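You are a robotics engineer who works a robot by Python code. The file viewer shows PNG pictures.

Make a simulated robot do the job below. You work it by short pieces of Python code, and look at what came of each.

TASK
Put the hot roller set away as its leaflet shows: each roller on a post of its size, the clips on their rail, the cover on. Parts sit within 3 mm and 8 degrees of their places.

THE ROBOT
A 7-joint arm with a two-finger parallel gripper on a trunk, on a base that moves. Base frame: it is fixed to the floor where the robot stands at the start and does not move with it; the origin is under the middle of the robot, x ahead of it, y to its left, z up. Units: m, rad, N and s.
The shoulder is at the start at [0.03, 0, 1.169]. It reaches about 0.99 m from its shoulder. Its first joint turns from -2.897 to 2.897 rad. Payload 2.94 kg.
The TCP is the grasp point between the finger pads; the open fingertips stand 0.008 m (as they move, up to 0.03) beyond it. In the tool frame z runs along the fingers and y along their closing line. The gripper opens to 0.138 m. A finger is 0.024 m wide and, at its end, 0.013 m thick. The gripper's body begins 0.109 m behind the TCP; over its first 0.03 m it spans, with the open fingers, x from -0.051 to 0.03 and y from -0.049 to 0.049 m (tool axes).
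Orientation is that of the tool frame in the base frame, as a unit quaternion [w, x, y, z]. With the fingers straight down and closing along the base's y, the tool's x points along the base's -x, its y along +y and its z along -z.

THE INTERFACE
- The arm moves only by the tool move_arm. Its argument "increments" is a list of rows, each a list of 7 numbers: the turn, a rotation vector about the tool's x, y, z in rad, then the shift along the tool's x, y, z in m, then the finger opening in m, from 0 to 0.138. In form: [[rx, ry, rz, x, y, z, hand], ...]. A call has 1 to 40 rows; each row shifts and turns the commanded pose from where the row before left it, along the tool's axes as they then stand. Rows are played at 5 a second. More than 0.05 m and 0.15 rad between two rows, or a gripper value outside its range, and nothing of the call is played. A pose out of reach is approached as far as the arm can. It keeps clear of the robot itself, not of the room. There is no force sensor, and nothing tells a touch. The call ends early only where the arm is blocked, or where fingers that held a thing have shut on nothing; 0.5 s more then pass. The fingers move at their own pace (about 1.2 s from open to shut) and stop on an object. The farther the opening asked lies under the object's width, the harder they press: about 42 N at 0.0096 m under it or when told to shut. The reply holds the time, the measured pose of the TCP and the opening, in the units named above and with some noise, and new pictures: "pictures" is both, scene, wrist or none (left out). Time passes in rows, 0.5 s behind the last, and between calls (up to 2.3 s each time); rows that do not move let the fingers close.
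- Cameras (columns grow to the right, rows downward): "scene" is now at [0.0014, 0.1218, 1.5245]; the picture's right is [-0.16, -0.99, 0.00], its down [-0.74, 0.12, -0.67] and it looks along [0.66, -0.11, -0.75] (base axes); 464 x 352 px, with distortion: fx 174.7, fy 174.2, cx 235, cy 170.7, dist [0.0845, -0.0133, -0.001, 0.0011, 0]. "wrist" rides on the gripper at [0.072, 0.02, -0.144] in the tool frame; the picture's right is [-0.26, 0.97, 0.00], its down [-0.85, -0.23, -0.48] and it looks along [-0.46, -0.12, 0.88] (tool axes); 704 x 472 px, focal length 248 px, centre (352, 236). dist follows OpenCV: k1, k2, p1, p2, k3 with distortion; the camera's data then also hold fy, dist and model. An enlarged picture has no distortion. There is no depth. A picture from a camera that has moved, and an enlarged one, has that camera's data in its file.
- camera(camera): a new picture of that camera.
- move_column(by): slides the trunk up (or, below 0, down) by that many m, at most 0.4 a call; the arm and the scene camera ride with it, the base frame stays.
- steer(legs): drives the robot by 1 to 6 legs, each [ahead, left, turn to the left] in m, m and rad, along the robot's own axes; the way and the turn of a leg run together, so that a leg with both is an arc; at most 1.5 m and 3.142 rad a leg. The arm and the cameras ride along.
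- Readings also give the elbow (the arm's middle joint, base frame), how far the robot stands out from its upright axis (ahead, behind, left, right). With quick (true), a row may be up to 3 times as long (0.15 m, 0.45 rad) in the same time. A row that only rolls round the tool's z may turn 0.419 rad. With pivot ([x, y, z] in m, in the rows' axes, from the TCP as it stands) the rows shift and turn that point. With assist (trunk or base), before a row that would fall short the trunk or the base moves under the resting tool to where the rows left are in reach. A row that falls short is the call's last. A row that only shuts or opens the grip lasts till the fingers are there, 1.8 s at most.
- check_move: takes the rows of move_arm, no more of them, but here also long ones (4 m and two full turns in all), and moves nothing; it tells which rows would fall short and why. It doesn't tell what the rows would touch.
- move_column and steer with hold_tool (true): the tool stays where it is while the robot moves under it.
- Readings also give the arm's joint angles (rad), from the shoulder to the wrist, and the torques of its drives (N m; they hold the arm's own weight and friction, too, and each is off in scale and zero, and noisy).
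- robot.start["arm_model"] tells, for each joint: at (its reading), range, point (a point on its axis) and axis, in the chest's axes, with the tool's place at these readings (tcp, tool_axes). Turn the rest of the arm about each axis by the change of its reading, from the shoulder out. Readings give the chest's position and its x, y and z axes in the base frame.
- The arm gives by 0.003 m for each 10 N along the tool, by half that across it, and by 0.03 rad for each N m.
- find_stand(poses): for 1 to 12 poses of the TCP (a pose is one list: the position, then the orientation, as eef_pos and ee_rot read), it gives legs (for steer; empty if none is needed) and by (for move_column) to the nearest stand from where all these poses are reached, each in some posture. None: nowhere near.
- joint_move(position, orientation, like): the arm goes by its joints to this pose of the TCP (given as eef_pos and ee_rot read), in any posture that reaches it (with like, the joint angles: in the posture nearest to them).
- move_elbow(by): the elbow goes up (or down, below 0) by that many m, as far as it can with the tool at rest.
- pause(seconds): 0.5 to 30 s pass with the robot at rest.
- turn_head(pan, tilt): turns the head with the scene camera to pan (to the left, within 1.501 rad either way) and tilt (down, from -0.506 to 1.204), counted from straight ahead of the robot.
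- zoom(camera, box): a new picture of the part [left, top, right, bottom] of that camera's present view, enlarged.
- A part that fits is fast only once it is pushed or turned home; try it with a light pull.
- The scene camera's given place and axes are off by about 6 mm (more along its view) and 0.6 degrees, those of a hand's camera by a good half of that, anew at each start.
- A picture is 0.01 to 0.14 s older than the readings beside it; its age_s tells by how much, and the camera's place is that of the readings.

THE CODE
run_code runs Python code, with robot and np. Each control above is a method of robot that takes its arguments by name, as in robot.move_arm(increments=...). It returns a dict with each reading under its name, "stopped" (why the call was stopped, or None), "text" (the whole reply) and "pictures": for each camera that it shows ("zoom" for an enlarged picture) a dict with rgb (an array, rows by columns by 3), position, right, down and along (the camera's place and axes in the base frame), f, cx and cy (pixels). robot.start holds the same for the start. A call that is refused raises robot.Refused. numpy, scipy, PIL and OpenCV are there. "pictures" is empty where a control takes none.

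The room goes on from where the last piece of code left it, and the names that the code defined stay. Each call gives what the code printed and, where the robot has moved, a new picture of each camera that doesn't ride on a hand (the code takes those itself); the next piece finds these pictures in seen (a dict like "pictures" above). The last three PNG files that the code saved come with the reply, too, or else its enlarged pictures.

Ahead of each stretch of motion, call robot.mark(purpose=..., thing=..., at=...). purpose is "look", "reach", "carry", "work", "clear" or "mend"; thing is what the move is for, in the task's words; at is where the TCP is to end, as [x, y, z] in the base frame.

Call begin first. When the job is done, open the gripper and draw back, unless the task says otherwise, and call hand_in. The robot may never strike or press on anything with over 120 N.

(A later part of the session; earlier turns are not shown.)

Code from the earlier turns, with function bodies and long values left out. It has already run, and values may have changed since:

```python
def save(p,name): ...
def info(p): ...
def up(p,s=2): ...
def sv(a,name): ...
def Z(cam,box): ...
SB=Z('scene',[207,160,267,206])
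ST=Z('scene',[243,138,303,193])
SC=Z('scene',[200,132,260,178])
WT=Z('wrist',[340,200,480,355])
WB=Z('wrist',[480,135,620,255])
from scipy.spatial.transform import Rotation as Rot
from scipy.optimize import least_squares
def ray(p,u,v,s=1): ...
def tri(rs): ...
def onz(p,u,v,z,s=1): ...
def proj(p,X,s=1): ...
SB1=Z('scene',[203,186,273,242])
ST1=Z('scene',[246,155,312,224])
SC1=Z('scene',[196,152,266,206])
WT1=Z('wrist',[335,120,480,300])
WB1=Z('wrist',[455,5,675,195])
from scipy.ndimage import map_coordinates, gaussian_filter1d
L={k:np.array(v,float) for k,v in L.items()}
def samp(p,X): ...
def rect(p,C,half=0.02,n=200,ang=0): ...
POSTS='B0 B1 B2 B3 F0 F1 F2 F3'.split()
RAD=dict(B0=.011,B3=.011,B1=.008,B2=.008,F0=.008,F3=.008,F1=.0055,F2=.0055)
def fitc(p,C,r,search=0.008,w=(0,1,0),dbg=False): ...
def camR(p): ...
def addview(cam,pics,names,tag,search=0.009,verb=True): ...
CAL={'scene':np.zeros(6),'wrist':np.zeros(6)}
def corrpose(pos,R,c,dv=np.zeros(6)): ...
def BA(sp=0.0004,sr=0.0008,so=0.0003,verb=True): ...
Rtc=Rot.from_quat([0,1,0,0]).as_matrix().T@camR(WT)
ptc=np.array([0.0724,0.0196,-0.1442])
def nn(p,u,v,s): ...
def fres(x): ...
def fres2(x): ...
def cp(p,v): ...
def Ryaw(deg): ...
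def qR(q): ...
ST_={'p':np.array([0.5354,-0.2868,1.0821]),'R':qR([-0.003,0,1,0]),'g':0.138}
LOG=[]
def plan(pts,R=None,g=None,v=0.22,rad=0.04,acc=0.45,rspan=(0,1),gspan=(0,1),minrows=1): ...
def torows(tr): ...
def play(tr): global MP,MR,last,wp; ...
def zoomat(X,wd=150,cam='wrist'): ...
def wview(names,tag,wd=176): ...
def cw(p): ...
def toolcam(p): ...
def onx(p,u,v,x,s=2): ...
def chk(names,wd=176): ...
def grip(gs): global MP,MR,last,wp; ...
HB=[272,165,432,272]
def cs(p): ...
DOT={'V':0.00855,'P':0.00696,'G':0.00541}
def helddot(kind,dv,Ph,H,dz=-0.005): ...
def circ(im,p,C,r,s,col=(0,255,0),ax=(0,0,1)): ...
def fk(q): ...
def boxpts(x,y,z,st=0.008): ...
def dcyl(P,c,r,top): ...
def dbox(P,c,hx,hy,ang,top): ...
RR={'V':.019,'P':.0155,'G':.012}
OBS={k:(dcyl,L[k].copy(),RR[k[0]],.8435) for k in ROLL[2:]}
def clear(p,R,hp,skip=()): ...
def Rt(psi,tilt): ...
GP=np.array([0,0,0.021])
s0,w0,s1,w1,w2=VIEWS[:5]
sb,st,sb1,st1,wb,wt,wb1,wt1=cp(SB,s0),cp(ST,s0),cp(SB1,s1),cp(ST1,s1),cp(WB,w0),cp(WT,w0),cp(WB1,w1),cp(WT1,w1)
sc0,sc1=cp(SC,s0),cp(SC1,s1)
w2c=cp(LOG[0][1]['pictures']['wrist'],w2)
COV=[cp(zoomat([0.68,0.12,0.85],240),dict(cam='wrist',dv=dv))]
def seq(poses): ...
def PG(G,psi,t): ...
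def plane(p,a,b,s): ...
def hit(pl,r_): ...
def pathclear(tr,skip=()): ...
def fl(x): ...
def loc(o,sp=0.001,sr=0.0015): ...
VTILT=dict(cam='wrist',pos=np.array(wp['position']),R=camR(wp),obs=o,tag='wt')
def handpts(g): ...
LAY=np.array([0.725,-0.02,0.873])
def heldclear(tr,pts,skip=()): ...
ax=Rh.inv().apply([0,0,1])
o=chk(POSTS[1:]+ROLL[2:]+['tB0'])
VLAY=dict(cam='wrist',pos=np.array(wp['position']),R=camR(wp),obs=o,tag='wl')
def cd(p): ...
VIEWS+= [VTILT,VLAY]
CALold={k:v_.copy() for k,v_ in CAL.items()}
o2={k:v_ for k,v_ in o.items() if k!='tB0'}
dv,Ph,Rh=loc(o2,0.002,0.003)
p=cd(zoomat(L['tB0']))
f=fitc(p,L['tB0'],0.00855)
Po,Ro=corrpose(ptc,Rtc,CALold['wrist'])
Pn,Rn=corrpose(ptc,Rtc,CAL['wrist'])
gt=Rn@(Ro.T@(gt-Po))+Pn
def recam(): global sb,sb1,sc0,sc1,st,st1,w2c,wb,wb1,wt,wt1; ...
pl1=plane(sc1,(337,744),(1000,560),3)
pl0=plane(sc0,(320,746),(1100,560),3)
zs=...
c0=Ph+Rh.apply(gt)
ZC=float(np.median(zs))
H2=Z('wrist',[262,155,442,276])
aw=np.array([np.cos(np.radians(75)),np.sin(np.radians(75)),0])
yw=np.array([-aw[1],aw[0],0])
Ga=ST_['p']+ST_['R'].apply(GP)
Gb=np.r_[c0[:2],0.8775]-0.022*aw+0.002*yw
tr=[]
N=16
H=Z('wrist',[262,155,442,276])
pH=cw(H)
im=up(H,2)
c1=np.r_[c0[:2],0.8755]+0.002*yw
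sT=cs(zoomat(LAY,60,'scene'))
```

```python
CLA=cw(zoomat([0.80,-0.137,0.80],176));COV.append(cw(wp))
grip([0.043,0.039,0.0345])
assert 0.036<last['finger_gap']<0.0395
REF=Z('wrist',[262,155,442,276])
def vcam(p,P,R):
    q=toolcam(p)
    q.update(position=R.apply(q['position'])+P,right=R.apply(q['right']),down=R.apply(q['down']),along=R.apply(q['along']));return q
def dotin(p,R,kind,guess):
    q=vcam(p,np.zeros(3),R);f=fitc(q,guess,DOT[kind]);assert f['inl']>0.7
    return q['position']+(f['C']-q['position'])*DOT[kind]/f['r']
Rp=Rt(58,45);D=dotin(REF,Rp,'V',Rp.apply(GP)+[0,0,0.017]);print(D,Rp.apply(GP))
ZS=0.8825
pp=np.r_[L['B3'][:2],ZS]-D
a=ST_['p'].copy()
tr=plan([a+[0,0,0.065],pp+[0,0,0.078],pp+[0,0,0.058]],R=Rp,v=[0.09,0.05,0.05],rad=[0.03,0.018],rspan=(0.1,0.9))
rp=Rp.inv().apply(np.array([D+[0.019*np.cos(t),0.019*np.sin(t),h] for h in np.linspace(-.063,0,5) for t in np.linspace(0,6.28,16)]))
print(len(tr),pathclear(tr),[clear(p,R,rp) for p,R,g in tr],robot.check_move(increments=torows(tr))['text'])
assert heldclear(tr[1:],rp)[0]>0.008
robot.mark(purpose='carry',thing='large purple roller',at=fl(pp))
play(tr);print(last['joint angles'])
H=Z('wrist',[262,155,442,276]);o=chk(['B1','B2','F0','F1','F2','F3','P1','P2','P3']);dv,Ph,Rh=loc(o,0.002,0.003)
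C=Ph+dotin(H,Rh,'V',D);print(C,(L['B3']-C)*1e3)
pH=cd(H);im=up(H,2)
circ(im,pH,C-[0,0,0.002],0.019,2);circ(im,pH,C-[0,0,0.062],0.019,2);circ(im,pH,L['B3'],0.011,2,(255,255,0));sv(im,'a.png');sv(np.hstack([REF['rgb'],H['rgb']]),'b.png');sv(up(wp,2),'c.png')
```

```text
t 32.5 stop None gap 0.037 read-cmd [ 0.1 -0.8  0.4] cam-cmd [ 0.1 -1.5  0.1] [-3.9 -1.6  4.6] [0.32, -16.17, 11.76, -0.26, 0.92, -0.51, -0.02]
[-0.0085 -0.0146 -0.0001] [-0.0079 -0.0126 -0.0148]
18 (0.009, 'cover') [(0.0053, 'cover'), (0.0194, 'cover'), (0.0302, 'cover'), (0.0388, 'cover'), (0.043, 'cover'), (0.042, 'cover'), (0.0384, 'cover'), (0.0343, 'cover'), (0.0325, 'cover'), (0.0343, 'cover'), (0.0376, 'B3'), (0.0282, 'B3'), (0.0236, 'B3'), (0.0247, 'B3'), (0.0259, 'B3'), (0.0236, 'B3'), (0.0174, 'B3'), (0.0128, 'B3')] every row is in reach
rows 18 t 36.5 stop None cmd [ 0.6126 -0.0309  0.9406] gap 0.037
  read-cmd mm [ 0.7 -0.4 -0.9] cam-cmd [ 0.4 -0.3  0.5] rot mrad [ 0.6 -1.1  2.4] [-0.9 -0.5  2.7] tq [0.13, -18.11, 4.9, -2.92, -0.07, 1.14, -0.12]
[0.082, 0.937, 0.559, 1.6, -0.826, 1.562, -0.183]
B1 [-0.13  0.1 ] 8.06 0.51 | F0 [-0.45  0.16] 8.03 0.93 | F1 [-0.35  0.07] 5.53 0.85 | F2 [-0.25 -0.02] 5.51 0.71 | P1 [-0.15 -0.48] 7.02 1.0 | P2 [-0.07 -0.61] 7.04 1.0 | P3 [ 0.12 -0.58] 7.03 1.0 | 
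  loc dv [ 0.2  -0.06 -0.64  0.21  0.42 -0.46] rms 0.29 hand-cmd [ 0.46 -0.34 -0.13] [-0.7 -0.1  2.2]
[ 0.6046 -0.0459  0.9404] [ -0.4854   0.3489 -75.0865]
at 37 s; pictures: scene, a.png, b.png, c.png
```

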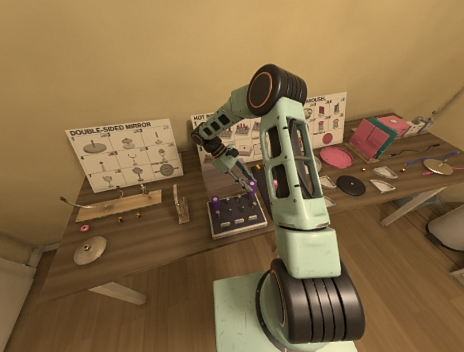

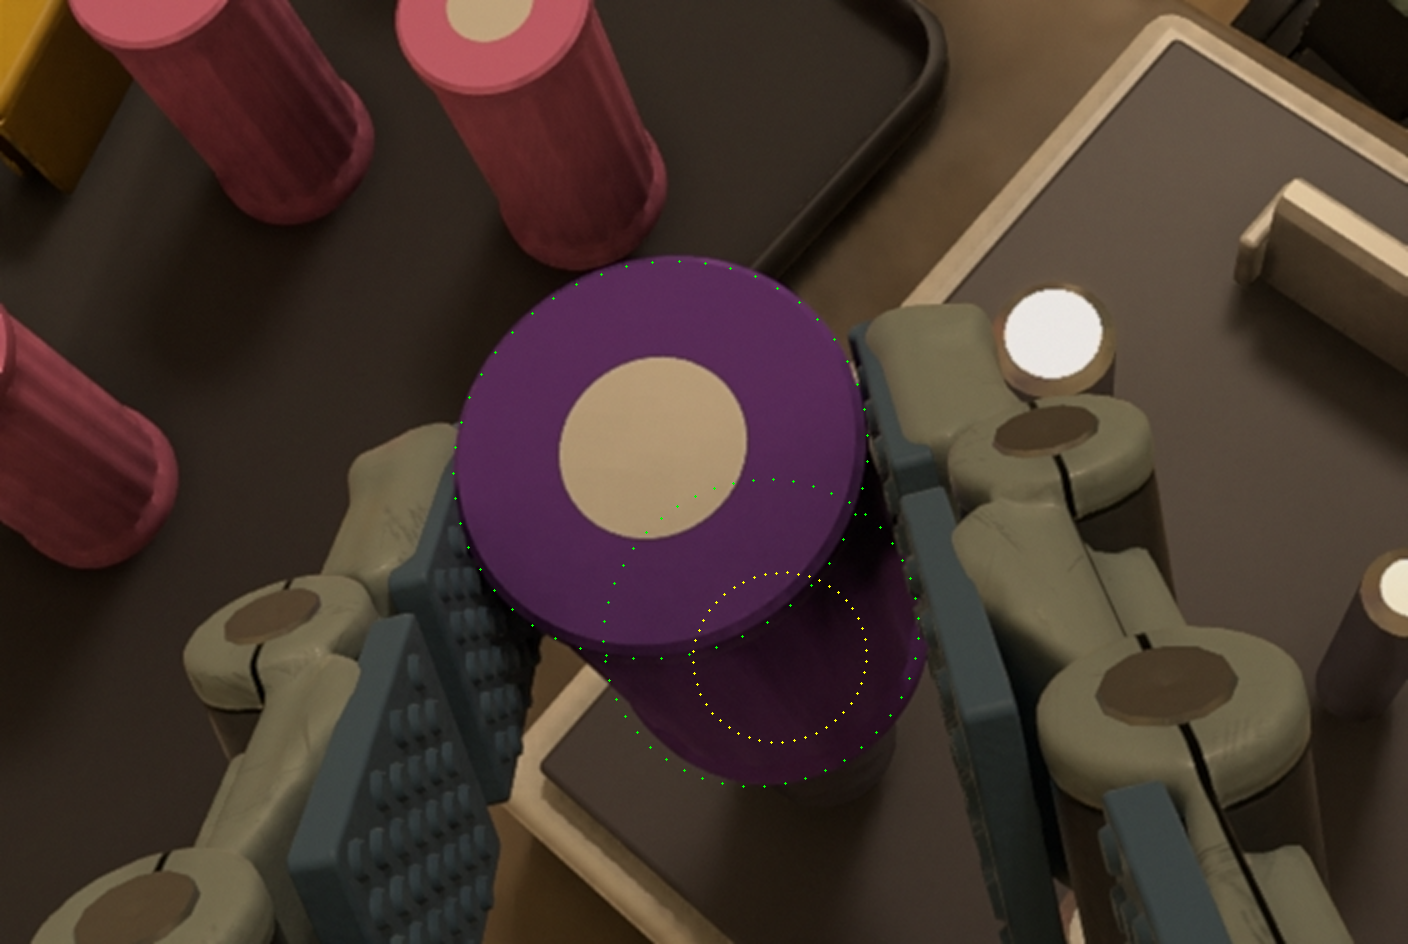

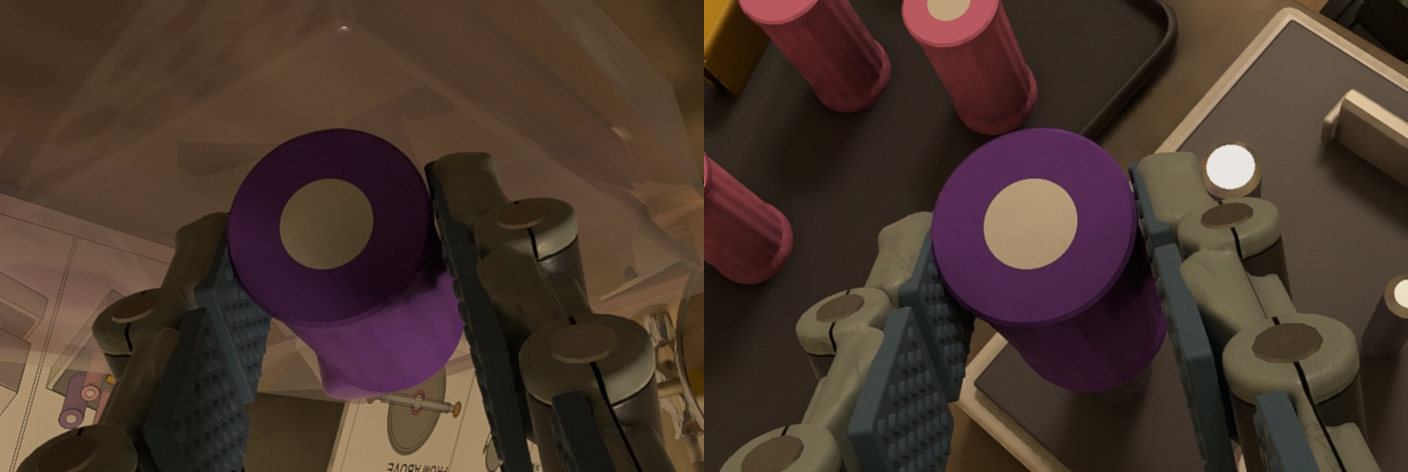

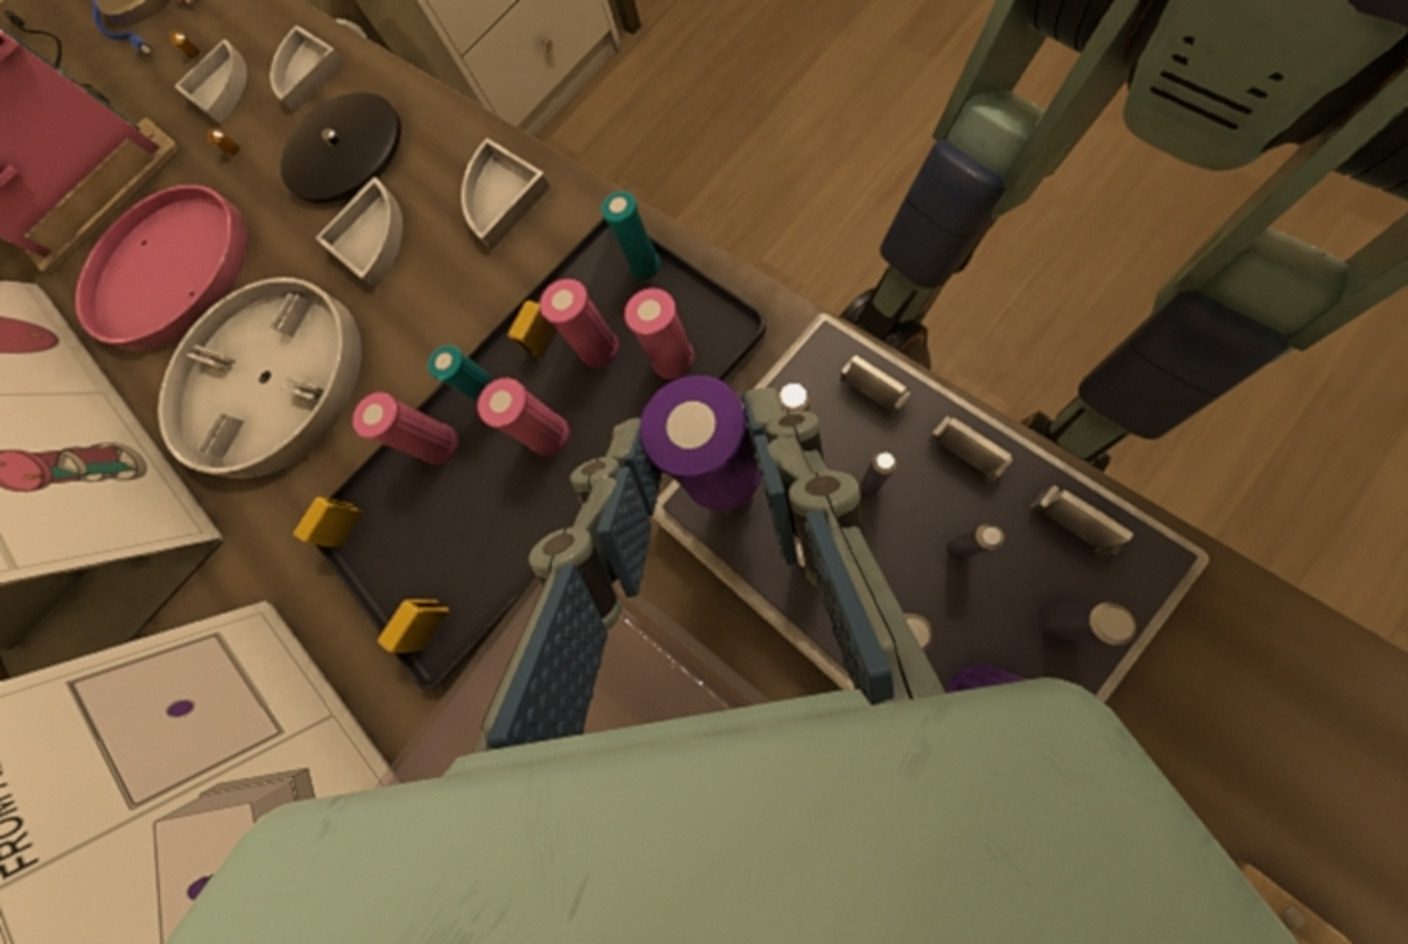

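```python
o.update(chk(['P4','G1','G2']));o.pop('B1',None);dv,Ph,Rh=loc(o,0.002,0.003)
VIEWS.append(dict(cam='wrist',pos=np.array(wp['position']),R=camR(wp),obs=o,tag='wb3',dv=dv))
CL3=[cd(zoomat(X,120)) for X in ([0.807,-0.136,0.803],[0.819,-0.243,0.803],[0.615,-0.249,0.803])]
RL3=[cd(zoomat([0.50,y,0.833],120)) for y in (0.085,0.027,-0.031)];FULL3=cd(wp)
DK3=[cd(zoomat(X,120)) for X in ([0.4650,0.1335,0.8195],[0.4865,-0.088,0.8195],[0.6385,-0.0728,0.8195])]
dR=Rot.from_rotvec(-0.012*np.array([np.cos(np.radians(58)),np.sin(np.radians(58)),0]))
a=C+dR.apply(ST_['p']-C)+[-0.0005,0.00035,0]
tr=plan([a-[0,0,0.005],a-[0,0,0.016],a-[0,0,C[2]-0.8822]],R=dR*ST_['R'],v=[0.025,0.03,0.06],rad=0.002,rspan=(0,0.25))
print(pathclear(tr,['B3']))
play(tr)
H=Z('wrist',[262,155,442,276]);o=chk(['F0','F1','F2','P1','P2','P3','G1']);dv,Ph,Rh=loc(o,0.002,0.003)
C=Ph+dotin(H,Rh,'V',D);print(C,(L['B3']-C)*1e3)
sv(np.hstack([REF['rgb'],H['rgb']]),'b.png');sv(up(zoomat(L['B3'],60,'scene'),2),'c.png')
```

```text
P4 [ 0.32 -0.78] 7.03 1.0 | G1 [-0.21 -0.65] 5.5 1.0 | G2 [ 0.16 -0.73] 5.5 1.0 | 
  loc dv [ 0.34 -0.06 -0.64  0.19  0.88 -0.48] rms 0.22 hand-cmd [ 0.53 -0.34 -0.13] [-0.7  0.4  2.2]
(0.0103, 'B2')
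rows 7 t 38.3 stop None cmd [ 0.6121 -0.0305  0.8823] gap 0.037
  read-cmd mm [ 0.9 -0.2  0.7] cam-cmd [0.3 0.  0.1] rot mrad [ 0.1 -3.1  6.3] [-0.5  0.7  2.4] tq [-0.3, -18.07, 5.32, -1.96, 0.27, 1.03, -0.1]
F0 [-0.54  0.47] 7.98 0.68 | F1 [-0.48  0.53] 5.51 0.83 | F2 [-0.39  0.56] 5.47 0.62 | P1 [-0.44  0.28] 7.01 1.0 | P2 [-0.4   0.21] 7.02 1.0 | P3 [-0.35  0.33] 7.01 1.0 | G1 [-0.51  0.07] 5.48 1.0 | 
  loc dv [ 0.4  -0.73 -0.01  1.03 -0.35 -0.48] rms 0.25 hand-cmd [ 0.74 -0.55  0.01] [0.5 0.4 1.9]
[ 0.6044 -0.0456  0.8825] [ -0.2569   0.1294 -17.1464]
at 38 s; pictures: scene, b.png, c.png
```

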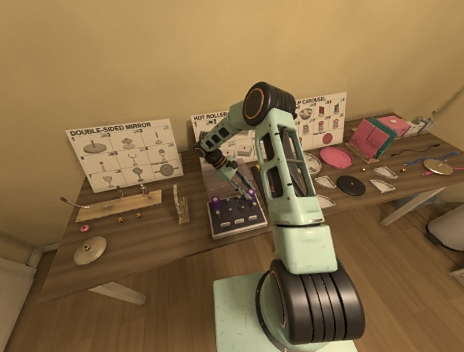

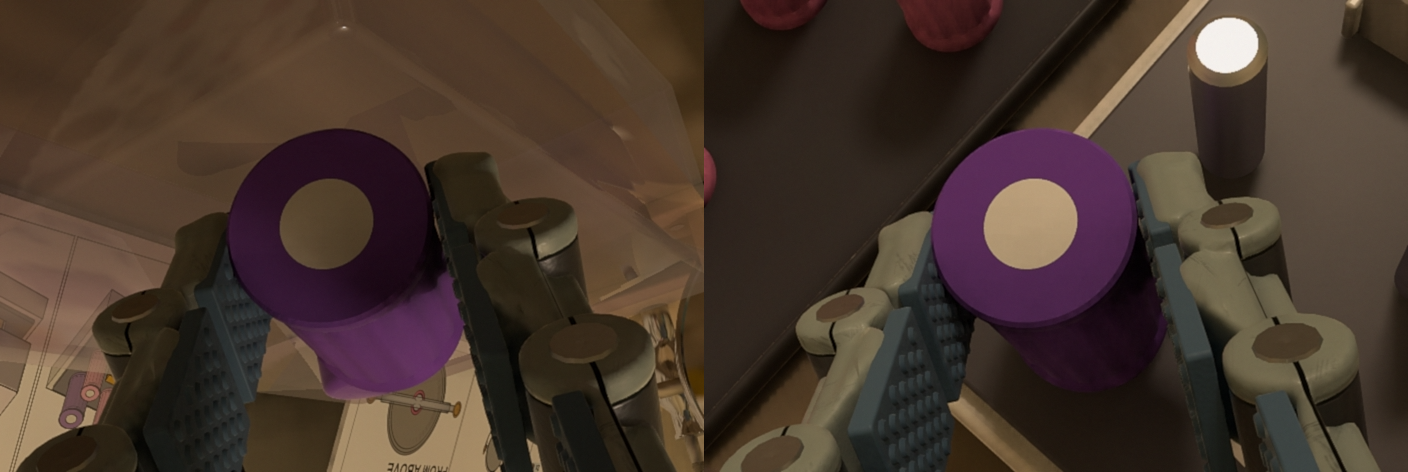

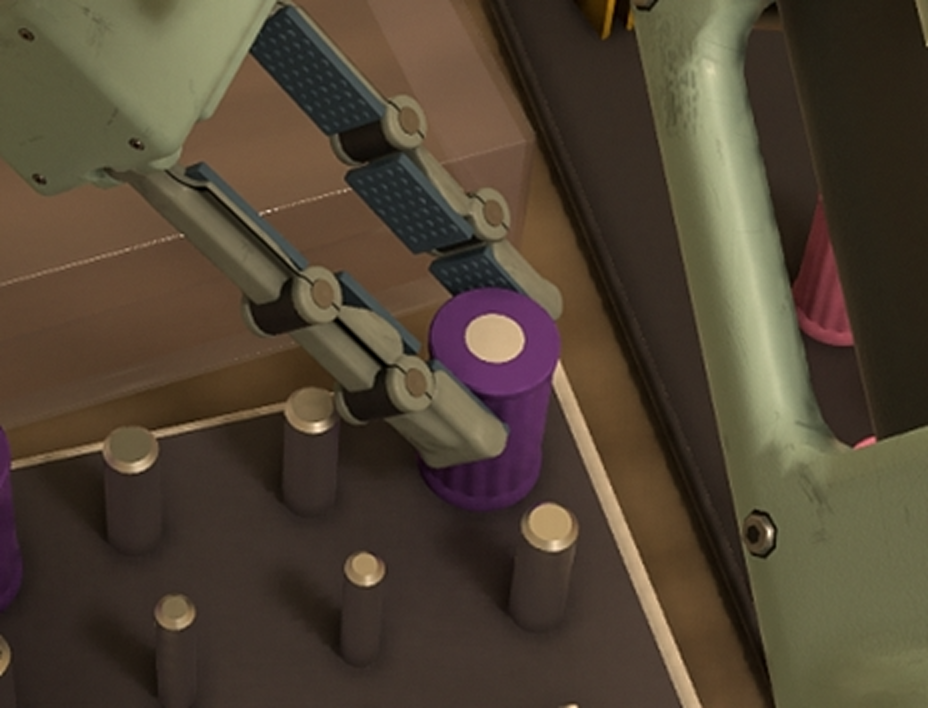

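```python
VIEWS.append(dict(cam='wrist',pos=np.array(wp['position']),R=camR(wp),obs=o,tag='wb3b',dv=dv))
BA(sp=0.001,sr=0.0015,verb=False);print({k:L[k] for k in ('B0','F3','P4')})
RG=Ryaw(-39.2);ZS=L['B0'][2]+0.0172
def placed(post,kind,C):
    L['t'+post]=np.r_[C[:2],ZS];RAD['t'+post]=DOT[kind];OBS[post]=(dcyl,L[post].copy(),RR[kind],ZS)
placed('B3','V',L['B3']+[0.0002,-0.0001,0]);placed('B0','V',L['B0']+[0,-0.0003,0])
NAME={'P':'medium pink roller','G':'small green roller','V':'large purple roller'}
def reach(k,prev,rel,zup=0.945,**kw):
    robot.mark(purpose='clear',thing=prev,at=fl(np.r_[ST_['p'][:2],zup]))
    grip([rel])
    a=ST_['p'].copy();t=L[k]+[0,0,0.006]
    tr=plan([np.r_[a[:2],zup],np.r_[t[:2],zup-0.012],t],R=RG,g=2*RR[k[0]]+0.014,v=[0.13,0.22,0.08],rad=[0.028,0.04],gspan=(0.3,0.6),**kw)
    c=pathclear(tr);print('clear',c);assert c[0]>0.003
    assert robot.check_move(increments=torows(tr))['text'].startswith('every')
    robot.mark(purpose='reach',thing=NAME[k[0]],at=fl(t))
    play(tr)
    D=dotin(Z('wrist',HB),MR,k[0],np.array([0,0,-0.006]));print('dot in tool mm',RG.inv().apply(D)*1e3);return D
D=reach('P4',NAME['V'],0.048,zup=0.955,rspan=(0.14,0.8))
sv(up(wp,2),'a.png')
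```

```text
scene [-5.6  1.9 -1.   4.7 -0.6 -8.9] [1.4 1.2 2.  1.4 1.7 1.5]
wrist [ 0.24 -2.41 -4.62 -2.02  4.46 -5.9 ] [0.34 0.4  0.82 0.83 0.91 0.93]
{'B0': array([0.5877, 0.1155, 0.8654]), 'F3': array([ 0.5503, -0.051 ,  0.8654]), 'P4': array([ 0.7333, -0.2422,  0.8459])}
t 38.8 stop None gap 0.0476 read-cmd [ 0.8 -0.1  0.7] cam-cmd [0.2 0.2 0.1] [-0.8  0.2  2.9] [0.52, -18.02, 5.22, -2.97, 0.03, 1.16, -0.13]
clear (0.0041, 'B3')
rows 25 t 44.2 stop None cmd [ 0.7333 -0.2422  0.8519] gap 0.0445
  read-cmd mm [1.1 0.8 0.1] cam-cmd [ 1.3  0.2 -0.2] rot mrad [ 1.9 -0.7  3.4] [1.9 3.  5.4] tq [-0.13, -19.79, 4.33, -4.56, 0.01, -0.31, -0.09]
dot in tool mm [ 0.3048 -0.9712  6.0798]
at 44 s; pictures: scene, a.png
```

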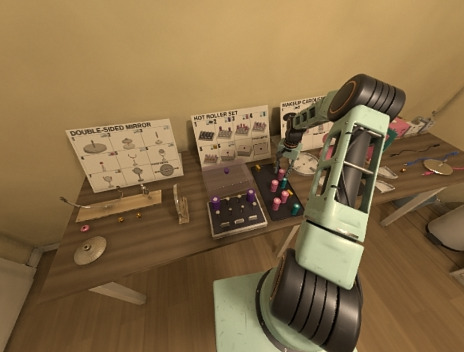

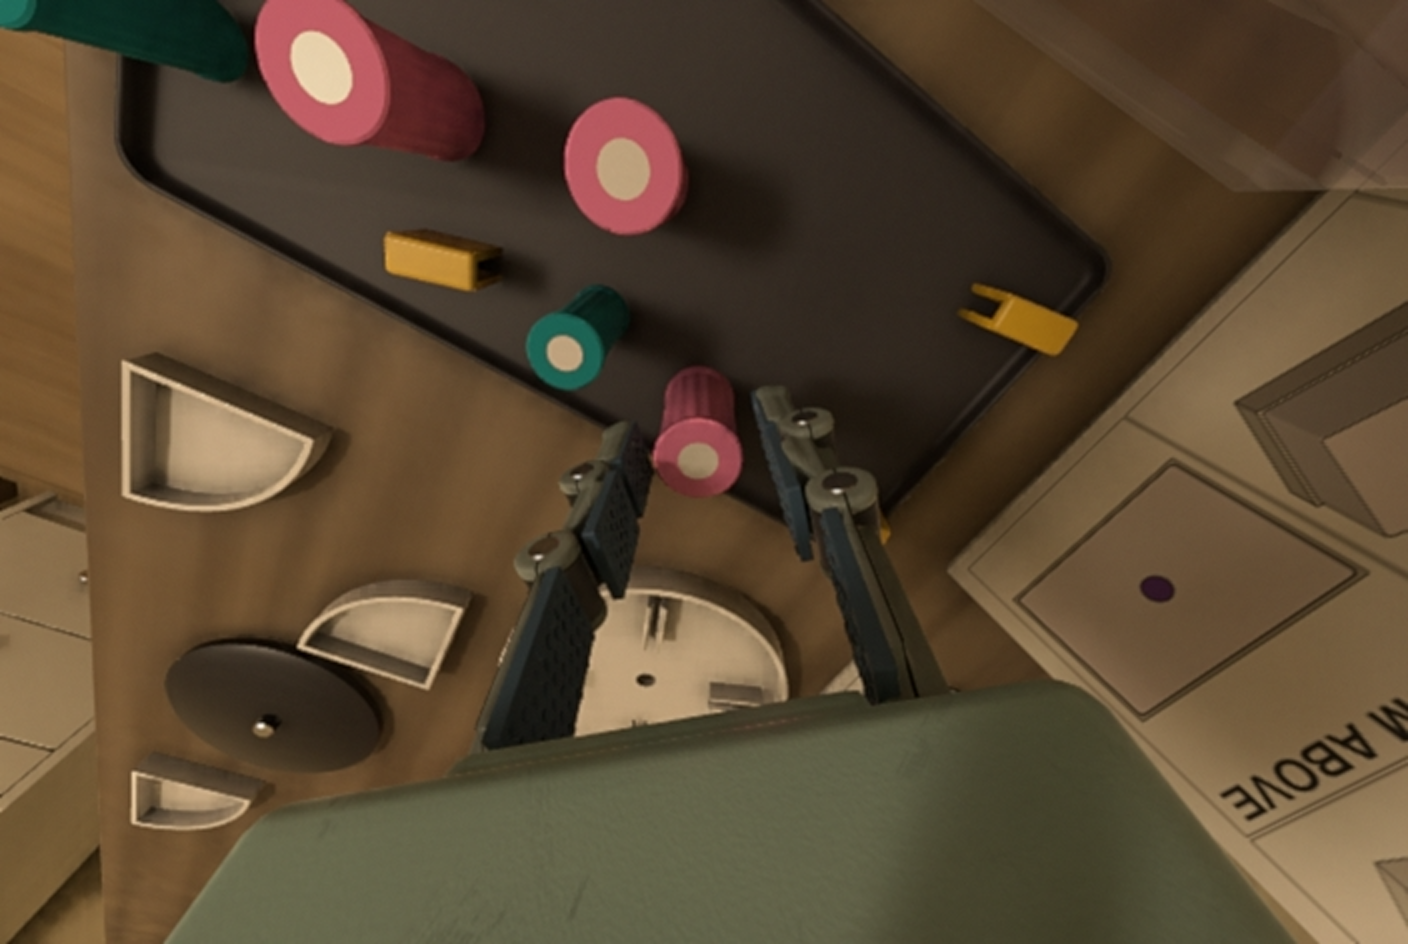

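```python
WCH={'V':(0.3,-1.3,1),'P':(1,-1.3,0.3),'G':(-1.3,1,0.3)}
def rimfit(p,R,kind,D):
    q=vcam(p,np.zeros(3),R);B=D-[0,0,0.0625];r=RR[kind];a0=np.arctan2(*(q['position']-B)[1::-1])
    th=a0+np.radians(np.linspace(-75,75,31));t=np.arange(-0.003,0.004,0.0001);U=np.stack([np.cos(th),np.sin(th),0*th],-1)
    v=samp(q,B+(r+t)[None,:,None]*U[:,None])@np.array(WCH[kind]);d=-gaussian_filter1d(v,2.5,axis=1,order=1);e=t[d.argmax(1)]
    f=least_squares(lambda x:(U[:,:2]@x-e)*1e3,[0,0],loss='cauchy',f_scale=0.2,x_scale=1e-3)
    return f.x,float((abs(f.fun)<0.3).mean())
def pose_in_hand(kind,R):
    H=Z('wrist',HB);D=dotin(H,R,kind,np.array([0,0,-0.006]));b,q=rimfit(H,R,kind,D);print('  dot',(D*1e3).round(2),'rim',(b*1e3).round(2),round(q,2));return H,D,b
DONE=['B0','B3']
def lms(skip=()):return [('t'+k if k in DONE else k) for k in POSTS if k not in skip]
def carry(k,post):
    global REF,H,C,b0,b1,dv,Ph,Rh
    kind=k[0];Dm=2*RR[kind]
    _,D,b0=pose_in_hand(kind,MR)
    grip([Dm+0.004,Dm+0.0003,Dm-0.0035]);assert Dm-0.0022<last['finger_gap']<Dm+0.0015
    REF,D,b=pose_in_hand(kind,MR);OBS.pop(k)
    t=np.r_[L[post][:2],ZS]-D;a=ST_['p'].copy()
    robot.mark(purpose='carry',thing=NAME[kind],at=fl(t))
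    tr=plan([np.r_[a[:2],0.972],np.r_[t[:2],0.972],t+[0,0,0.058]],v=[0.15,0.22,0.07],rad=[0.035,0.02])
    rp=RG.inv().apply(np.array([D+[RR[kind]*np.cos(u),RR[kind]*np.sin(u),h] for h in np.linspace(-.063,0,5) for u in np.linspace(0,6.28,16)]))
    c=heldclear(tr,rp);print('clear',c,pathclear(tr));assert c[0]>0.007
    play(tr)
    o=chk(lms([post]));o={n:f for n,f in o.items() if f['inl']>0.55 and abs(f['r']-RAD[n])<0.0003};dv,Ph,Rh=loc(o,0.0015,0.002)
    H,D,b1=pose_in_hand(kind,Rh);C=Ph+D;print('  post-dot mm',((L[post]-C)*1e3).round(2),'tilt',((b1-b0)*1e3).round(2),'n',len(o))
    sv(up(wp,2),'a.png');sv(np.hstack([REF['rgb'],H['rgb']]),'b.png');return len(o)
def insert(kind,post):
    global C,H
    e=L[post][:2]-C[:2]-(b1-b0);assert np.linalg.norm(e)<0.004 and np.linalg.norm(b1-b0)<0.0015
    tl=(b1-b0)/0.0625;dR=Rot.from_rotvec([-tl[1],tl[0],0]) if np.linalg.norm(tl)>0.008 else Rot.identity()
    Bt=C+np.r_[b1-b0,-0.0625];a=Bt+dR.apply(ST_['p']-Bt)+np.r_[e,0]
    play(plan([a-[0,0,0.005],a-[0,0,0.016],a-[0,0,C[2]-ZS+0.0004]],R=dR*ST_['R'],v=[0.025,0.03,0.06],rad=0.002,rspan=(0,0.25)))
    o=chk(lms([post]));o={n:f for n,f in o.items() if f['inl']>0.55 and abs(f['r']-RAD[n])<0.0003};dv,Ph,Rh=loc(o,0.0015,0.002)
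    H,D,b=pose_in_hand(kind,Rh);C=Ph+D;print('  seated? dot-post mm',((C-np.r_[L[post][:2],ZS])*1e3).round(2))
    sv(up(wp,2),'a.png');sv(np.hstack([REF['rgb'],H['rgb']]),'b.png')
    assert abs(C[2]-ZS)<0.0016 and np.linalg.norm(C[:2]-L[post][:2])<0.0013
    placed(post,kind,L[post]+0.5*(C-L[post]));DONE.append(post)
o=chk(['P2','P3','G2','P4']);dv,Ph,Rh=loc(o,0.0015,0.002)
CL4=[cd(zoomat(X,120)) for X in ([0.807,-0.136,0.803],[0.615,-0.249,0.803])]
carry('P4','B1')
```

```text
P2 [ 0.9  -0.58] 6.95 1.0 | P3 [ 0.59 -0.58] 6.94 1.0 | G2 [ 0.6 -0.3] 5.4 1.0 | P4 [ 0.31 -0.17] 6.95 1.0 | 
  loc dv [-0.54  0.58  0.72 -0.04 -0.47 -1.18] rms 0.17 hand-cmd [0.71 0.77 0.52] [1.9 2.5 4.2]
  dot [-0.83 -0.59 -6.16] rim [ 0.07 -0.18] 1.0
t 45.4 stop None gap 0.0299 read-cmd [1.  0.8 0.2] cam-cmd [ 1.1  0.2 -0.2] [1.7 3.  5.4] [-0.08, -19.74, 4.62, -4.64, 0.14, -0.3, -0.1]
  dot [-0.31  0.16 -6.12] rim [ 0.1  -0.15] 1.0
clear (0.0125, 'B1') (0.0221, 'G2')
rows 14 t 48.7 stop None cmd [0.5935 0.0617 0.9467] gap 0.0299
  read-cmd mm [0.5 0.  1.3] cam-cmd [-0.   0.4  1.1] rot mrad [ 1.9 -0.7  3.4] [2.6 1.9 3.4] tq [1.11, -12.77, 3.53, -4.36, 0.18, -0.25, -0.17]
tB0 [0.11 0.75] 8.58 1.0 | F0 [-0.14  1.  ] 8.04 1.0 | F1 [-0.12  0.87] 5.51 0.72 | F2 [-0.1   0.76] 5.49 0.64 | F3 [0.02 0.67] 7.98 0.81 | 
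  loc dv [ 0.05 -0.72 -0.5  -0.96 -0.03  0.1 ] rms 0.61 hand-cmd [ 0.04 -0.48  0.62] [1.6 1.9 3.5]
  dot [-0.33  0.2  -6.01] rim [ 0.15 -0.19] 1.0
  post-dot mm [ -0.02   0.43 -75.9 ] tilt [ 0.08 -0.01] n 5
at 49 s; pictures: scene, a.png, b.png
```

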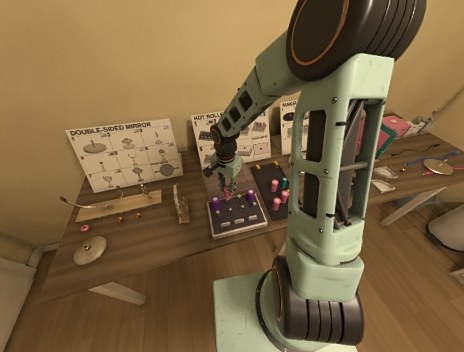

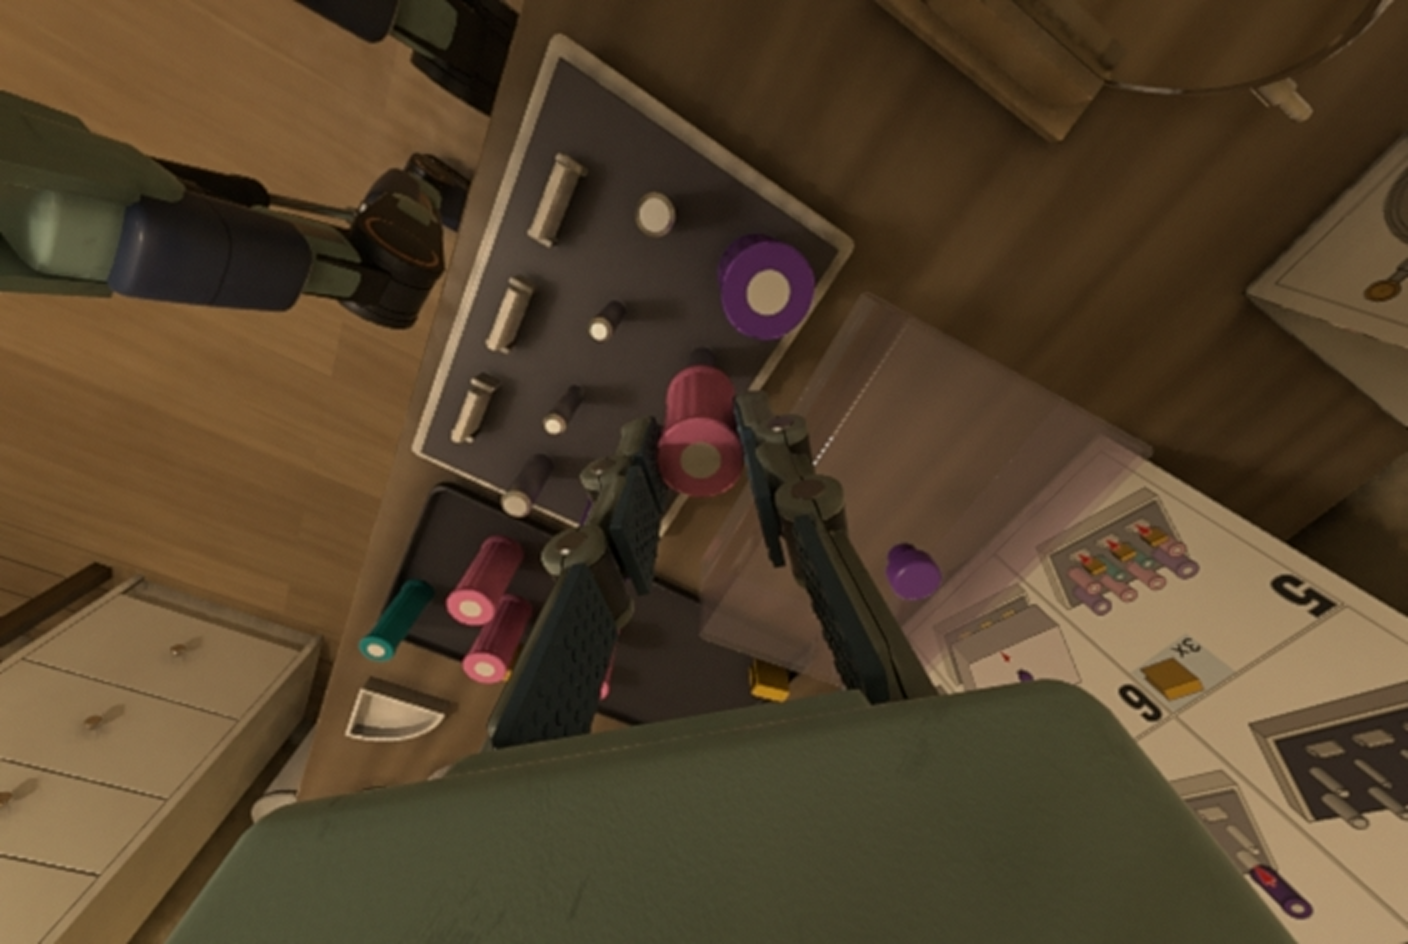

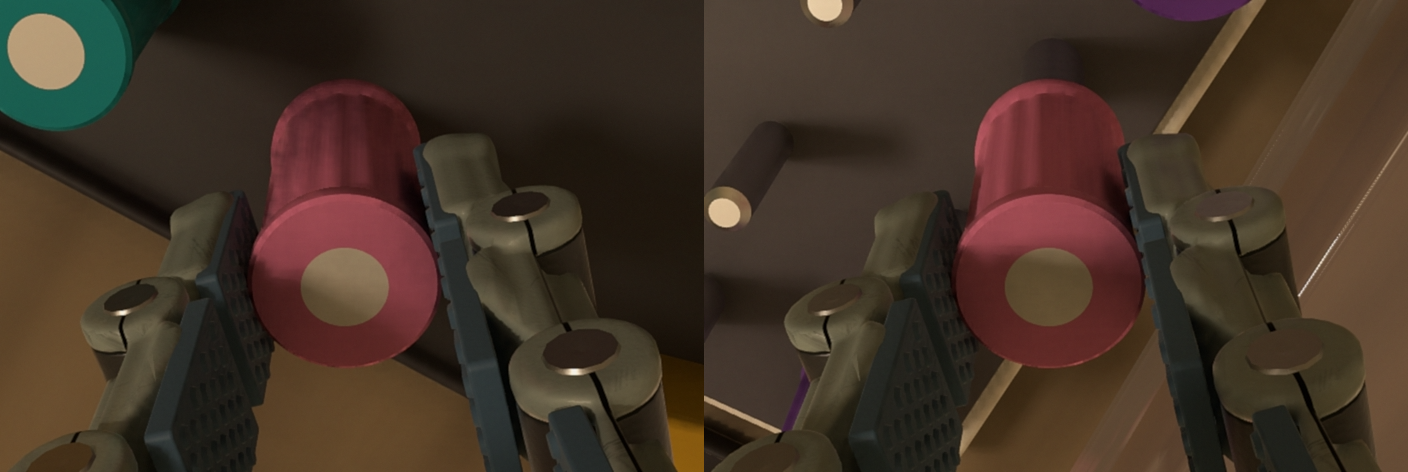

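```python
RL5=[cd(zoomat([0.50,y,0.833],120)) for y in (0.085,0.027,-0.031)];FULL5=cd(wp)
DK5=[cd(zoomat(X,120)) for X in ([0.4650,0.1335,0.8195],[0.4865,-0.088,0.8195],[0.617,0.149,0.8195])]
CV5=[cd(zoomat(X,200)) for X in ([0.66,0.14,0.83],[0.754,0.047,0.87],[0.81,0.175,0.83])]
insert('P','B1')
D=reach('P3',NAME['P'],0.041)
```

```text
rows 7 t 50.5 stop None cmd [0.5934 0.0621 0.8876] gap 0.0299
  read-cmd mm [ 0.3 -0.1  0. ] cam-cmd [-0.9  0.1  1.3] rot mrad [ 1.9 -0.7  3.4] [2.1 4.1 2.9] tq [-0.49, -14.04, 3.03, -3.12, 0.02, -0.35, -0.09]
tB0 [-0.67  0.02] 8.56 1.0 | F0 [-0.98  0.28] 8.04 1.0 | F1 [-0.98  0.03] 5.51 0.65 | F2 [-1.01 -0.06] 5.39 0.78 | F3 [-0.93 -0.57] 8.07 0.85 | 
  loc dv [ 0.87 -0.26 -0.63  0.07 -0.06  0.74] rms 0.69 hand-cmd [ 0.07 -0.15  0.69] [2.2 4.  3.6]
  dot [-0.34  0.17 -5.93] rim [ 0.1  -0.19] 1.0
  seated? dot-post mm [-0.06  0.3  -0.25]
t 51.0 stop None gap 0.0408 read-cmd [ 0.2 -0.2 -0.1] cam-cmd [-0.9 -0.1  1.2] [2.1 4.  2.9] [0.23, -13.88, 3.73, -2.84, 0.21, -0.23, -0.05]
clear (0.0046, 'B1')
rows 13 t 54.1 stop None cmd [ 0.6662 -0.1836  0.8518] gap 0.0436
  read-cmd mm [0.2 0.8 0.2] cam-cmd [-0.1  1.7  0.4] rot mrad [4.4 0.5 5.3] [4.1 1.  4.7] tq [-0.15, -17.5, 4.45, -3.02, 0.18, -0.27, -0.03]
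dot in tool mm [ 0.0572 -0.5289  6.1495]
at 54 s; pictures: scene, a.png, b.png
```

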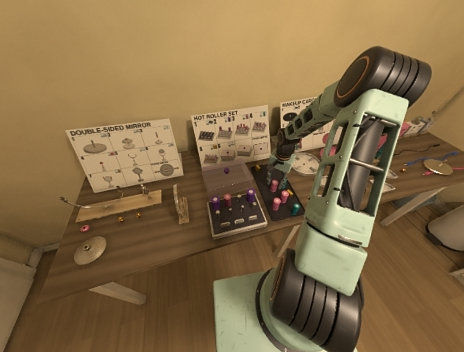

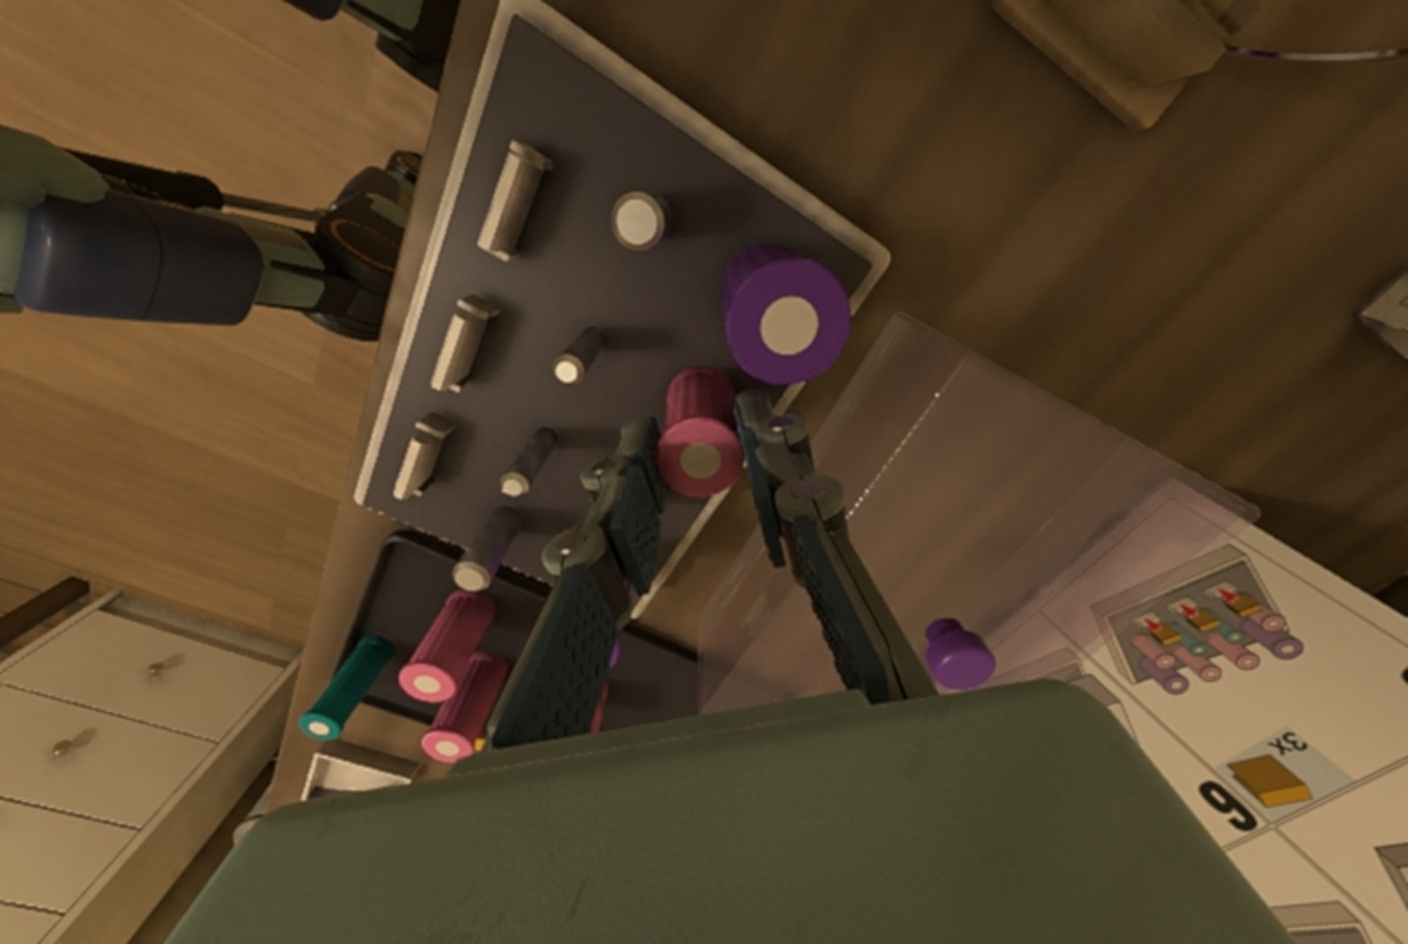

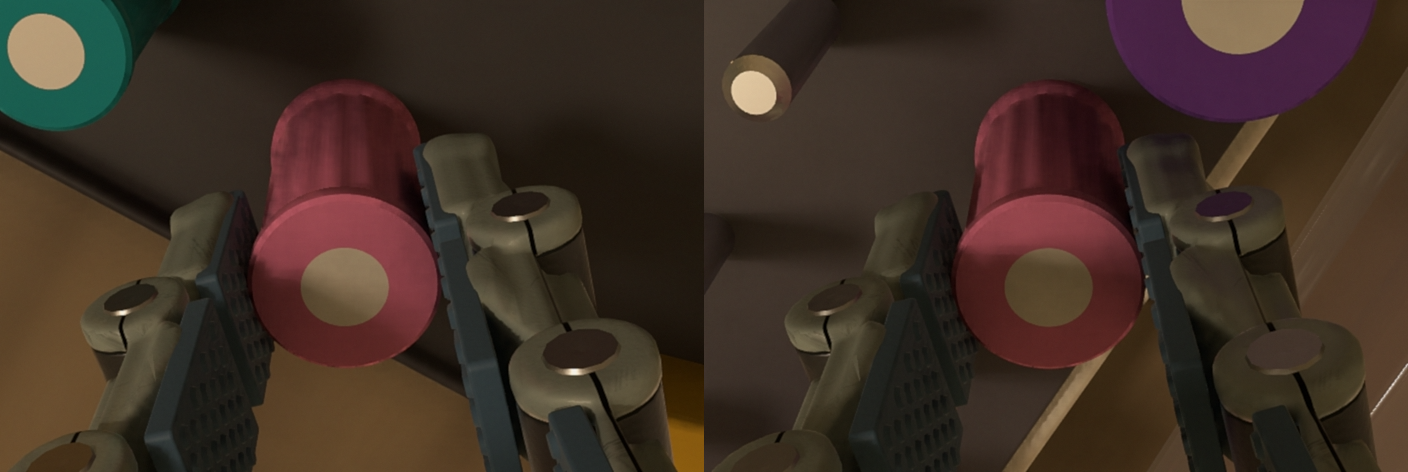

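```python
n=carry('P3','B2');assert n>=3
insert('P','B2')
D=reach('P2',NAME['P'],0.041)
```

```text
dot [-0.39 -0.36 -6.1 ] rim [ 0.06 -0.12] 1.0
t 55.0 stop None gap 0.0303 read-cmd [0.2 0.8 0.1] cam-cmd [-0.2  1.7  0.3] [4.  0.9 4.6] [0.41, -16.61, 4.21, -3.29, 0.09, -0.22, -0.08]
  dot [-0.07  0.05 -6.04] rim [ 0.06 -0.11] 1.0
clear (0.0125, 'B2') (0.0178, 'G2')
rows 11 t 57.7 stop None cmd [0.5988 0.0082 0.9466] gap 0.0303
  read-cmd mm [-0.4  0.3  0.6] cam-cmd [-0.7  0.2 -0.1] rot mrad [ 3.8 -1.3  5.3] [2.5 0.9 3.9] tq [0.47, -12.66, 4.05, -4.06, 0.21, -0.24, -0.22]
tB0 [-0.1  -0.21] 8.51 1.0 | tB1 [-0.3   0.33] 6.93 1.0 | F0 [-0.01  0.32] 7.98 1.0 | F1 [-0.03  0.51] 5.5 1.0 | F2 [-0.08  0.71] 5.49 0.71 | F3 [0.05 1.36] 7.6 0.65 | 
  loc dv [-0.11 -0.12  1.16 -0.97 -0.75  1.63] rms 0.96 hand-cmd [-0.56 -0.01  1.15] [1.5 0.1 5.6]
  dot [-0.1   0.06 -5.93] rim [ 0.09 -0.25] 1.0
  post-dot mm [  0.59  -0.01 -76.52] tilt [ 0.03 -0.12] n 5
rows 7 t 59.3 stop None cmd [0.5994 0.0083 0.887 ] gap 0.0303
  read-cmd mm [0.1 0.2 0.8] cam-cmd [-0.8 -0.   1.2] rot mrad [3.2 3.1 5.3] [2.9 3.6 4.8] tq [1.02, -14.85, 3.54, -4.0, 0.02, -0.87, -0.12]
tB0 [-0.67 -0.45] 8.52 1.0 | tB1 [-0.85 -0.1 ] 6.94 1.0 | F0 [-0.82  0.1 ] 8.01 0.69 | F1 [-0.8   0.02] 5.52 1.0 | F2 [-0.8  -0.06] 5.5 0.6 | F3 [-0.64  0.04] 7.87 0.72 | 
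  loc dv [ 0.54  0.21  0.14 -0.7  -1.36  0.18] rms 1.21 hand-cmd [-0.03  0.08  1.45] [2.2 2.2 4.9]
  dot [-0.1   0.06 -5.86] rim [-0.18 -0.29] 1.0
  seated? dot-post mm [ 0.51  0.21 -0.03]
t 59.9 stop None gap 0.0408 read-cmd [ 1.4  1.  -0.1] cam-cmd [0.1 0.5 0.8] [4.  3.1 4.7] [-0.34, -13.81, 3.52, -3.36, 0.03, -0.3, 0.02]
clear (0.0046, 'B2')
rows 13 t 63.0 stop None cmd [ 0.5954 -0.2092  0.8518] gap 0.044
  read-cmd mm [1.7 0.7 0.6] cam-cmd [ 1.1  0.6 -0.2] rot mrad [4.4 0.5 5.3] [ 4.8 -0.5  4. ] tq [-0.27, -15.71, 3.82, -2.71, 0.1, -0.31, -0.15]
dot in tool mm [ 0.6412 -1.2753  6.294 ]
at 63 s; pictures: scene, a.png, b.png
```

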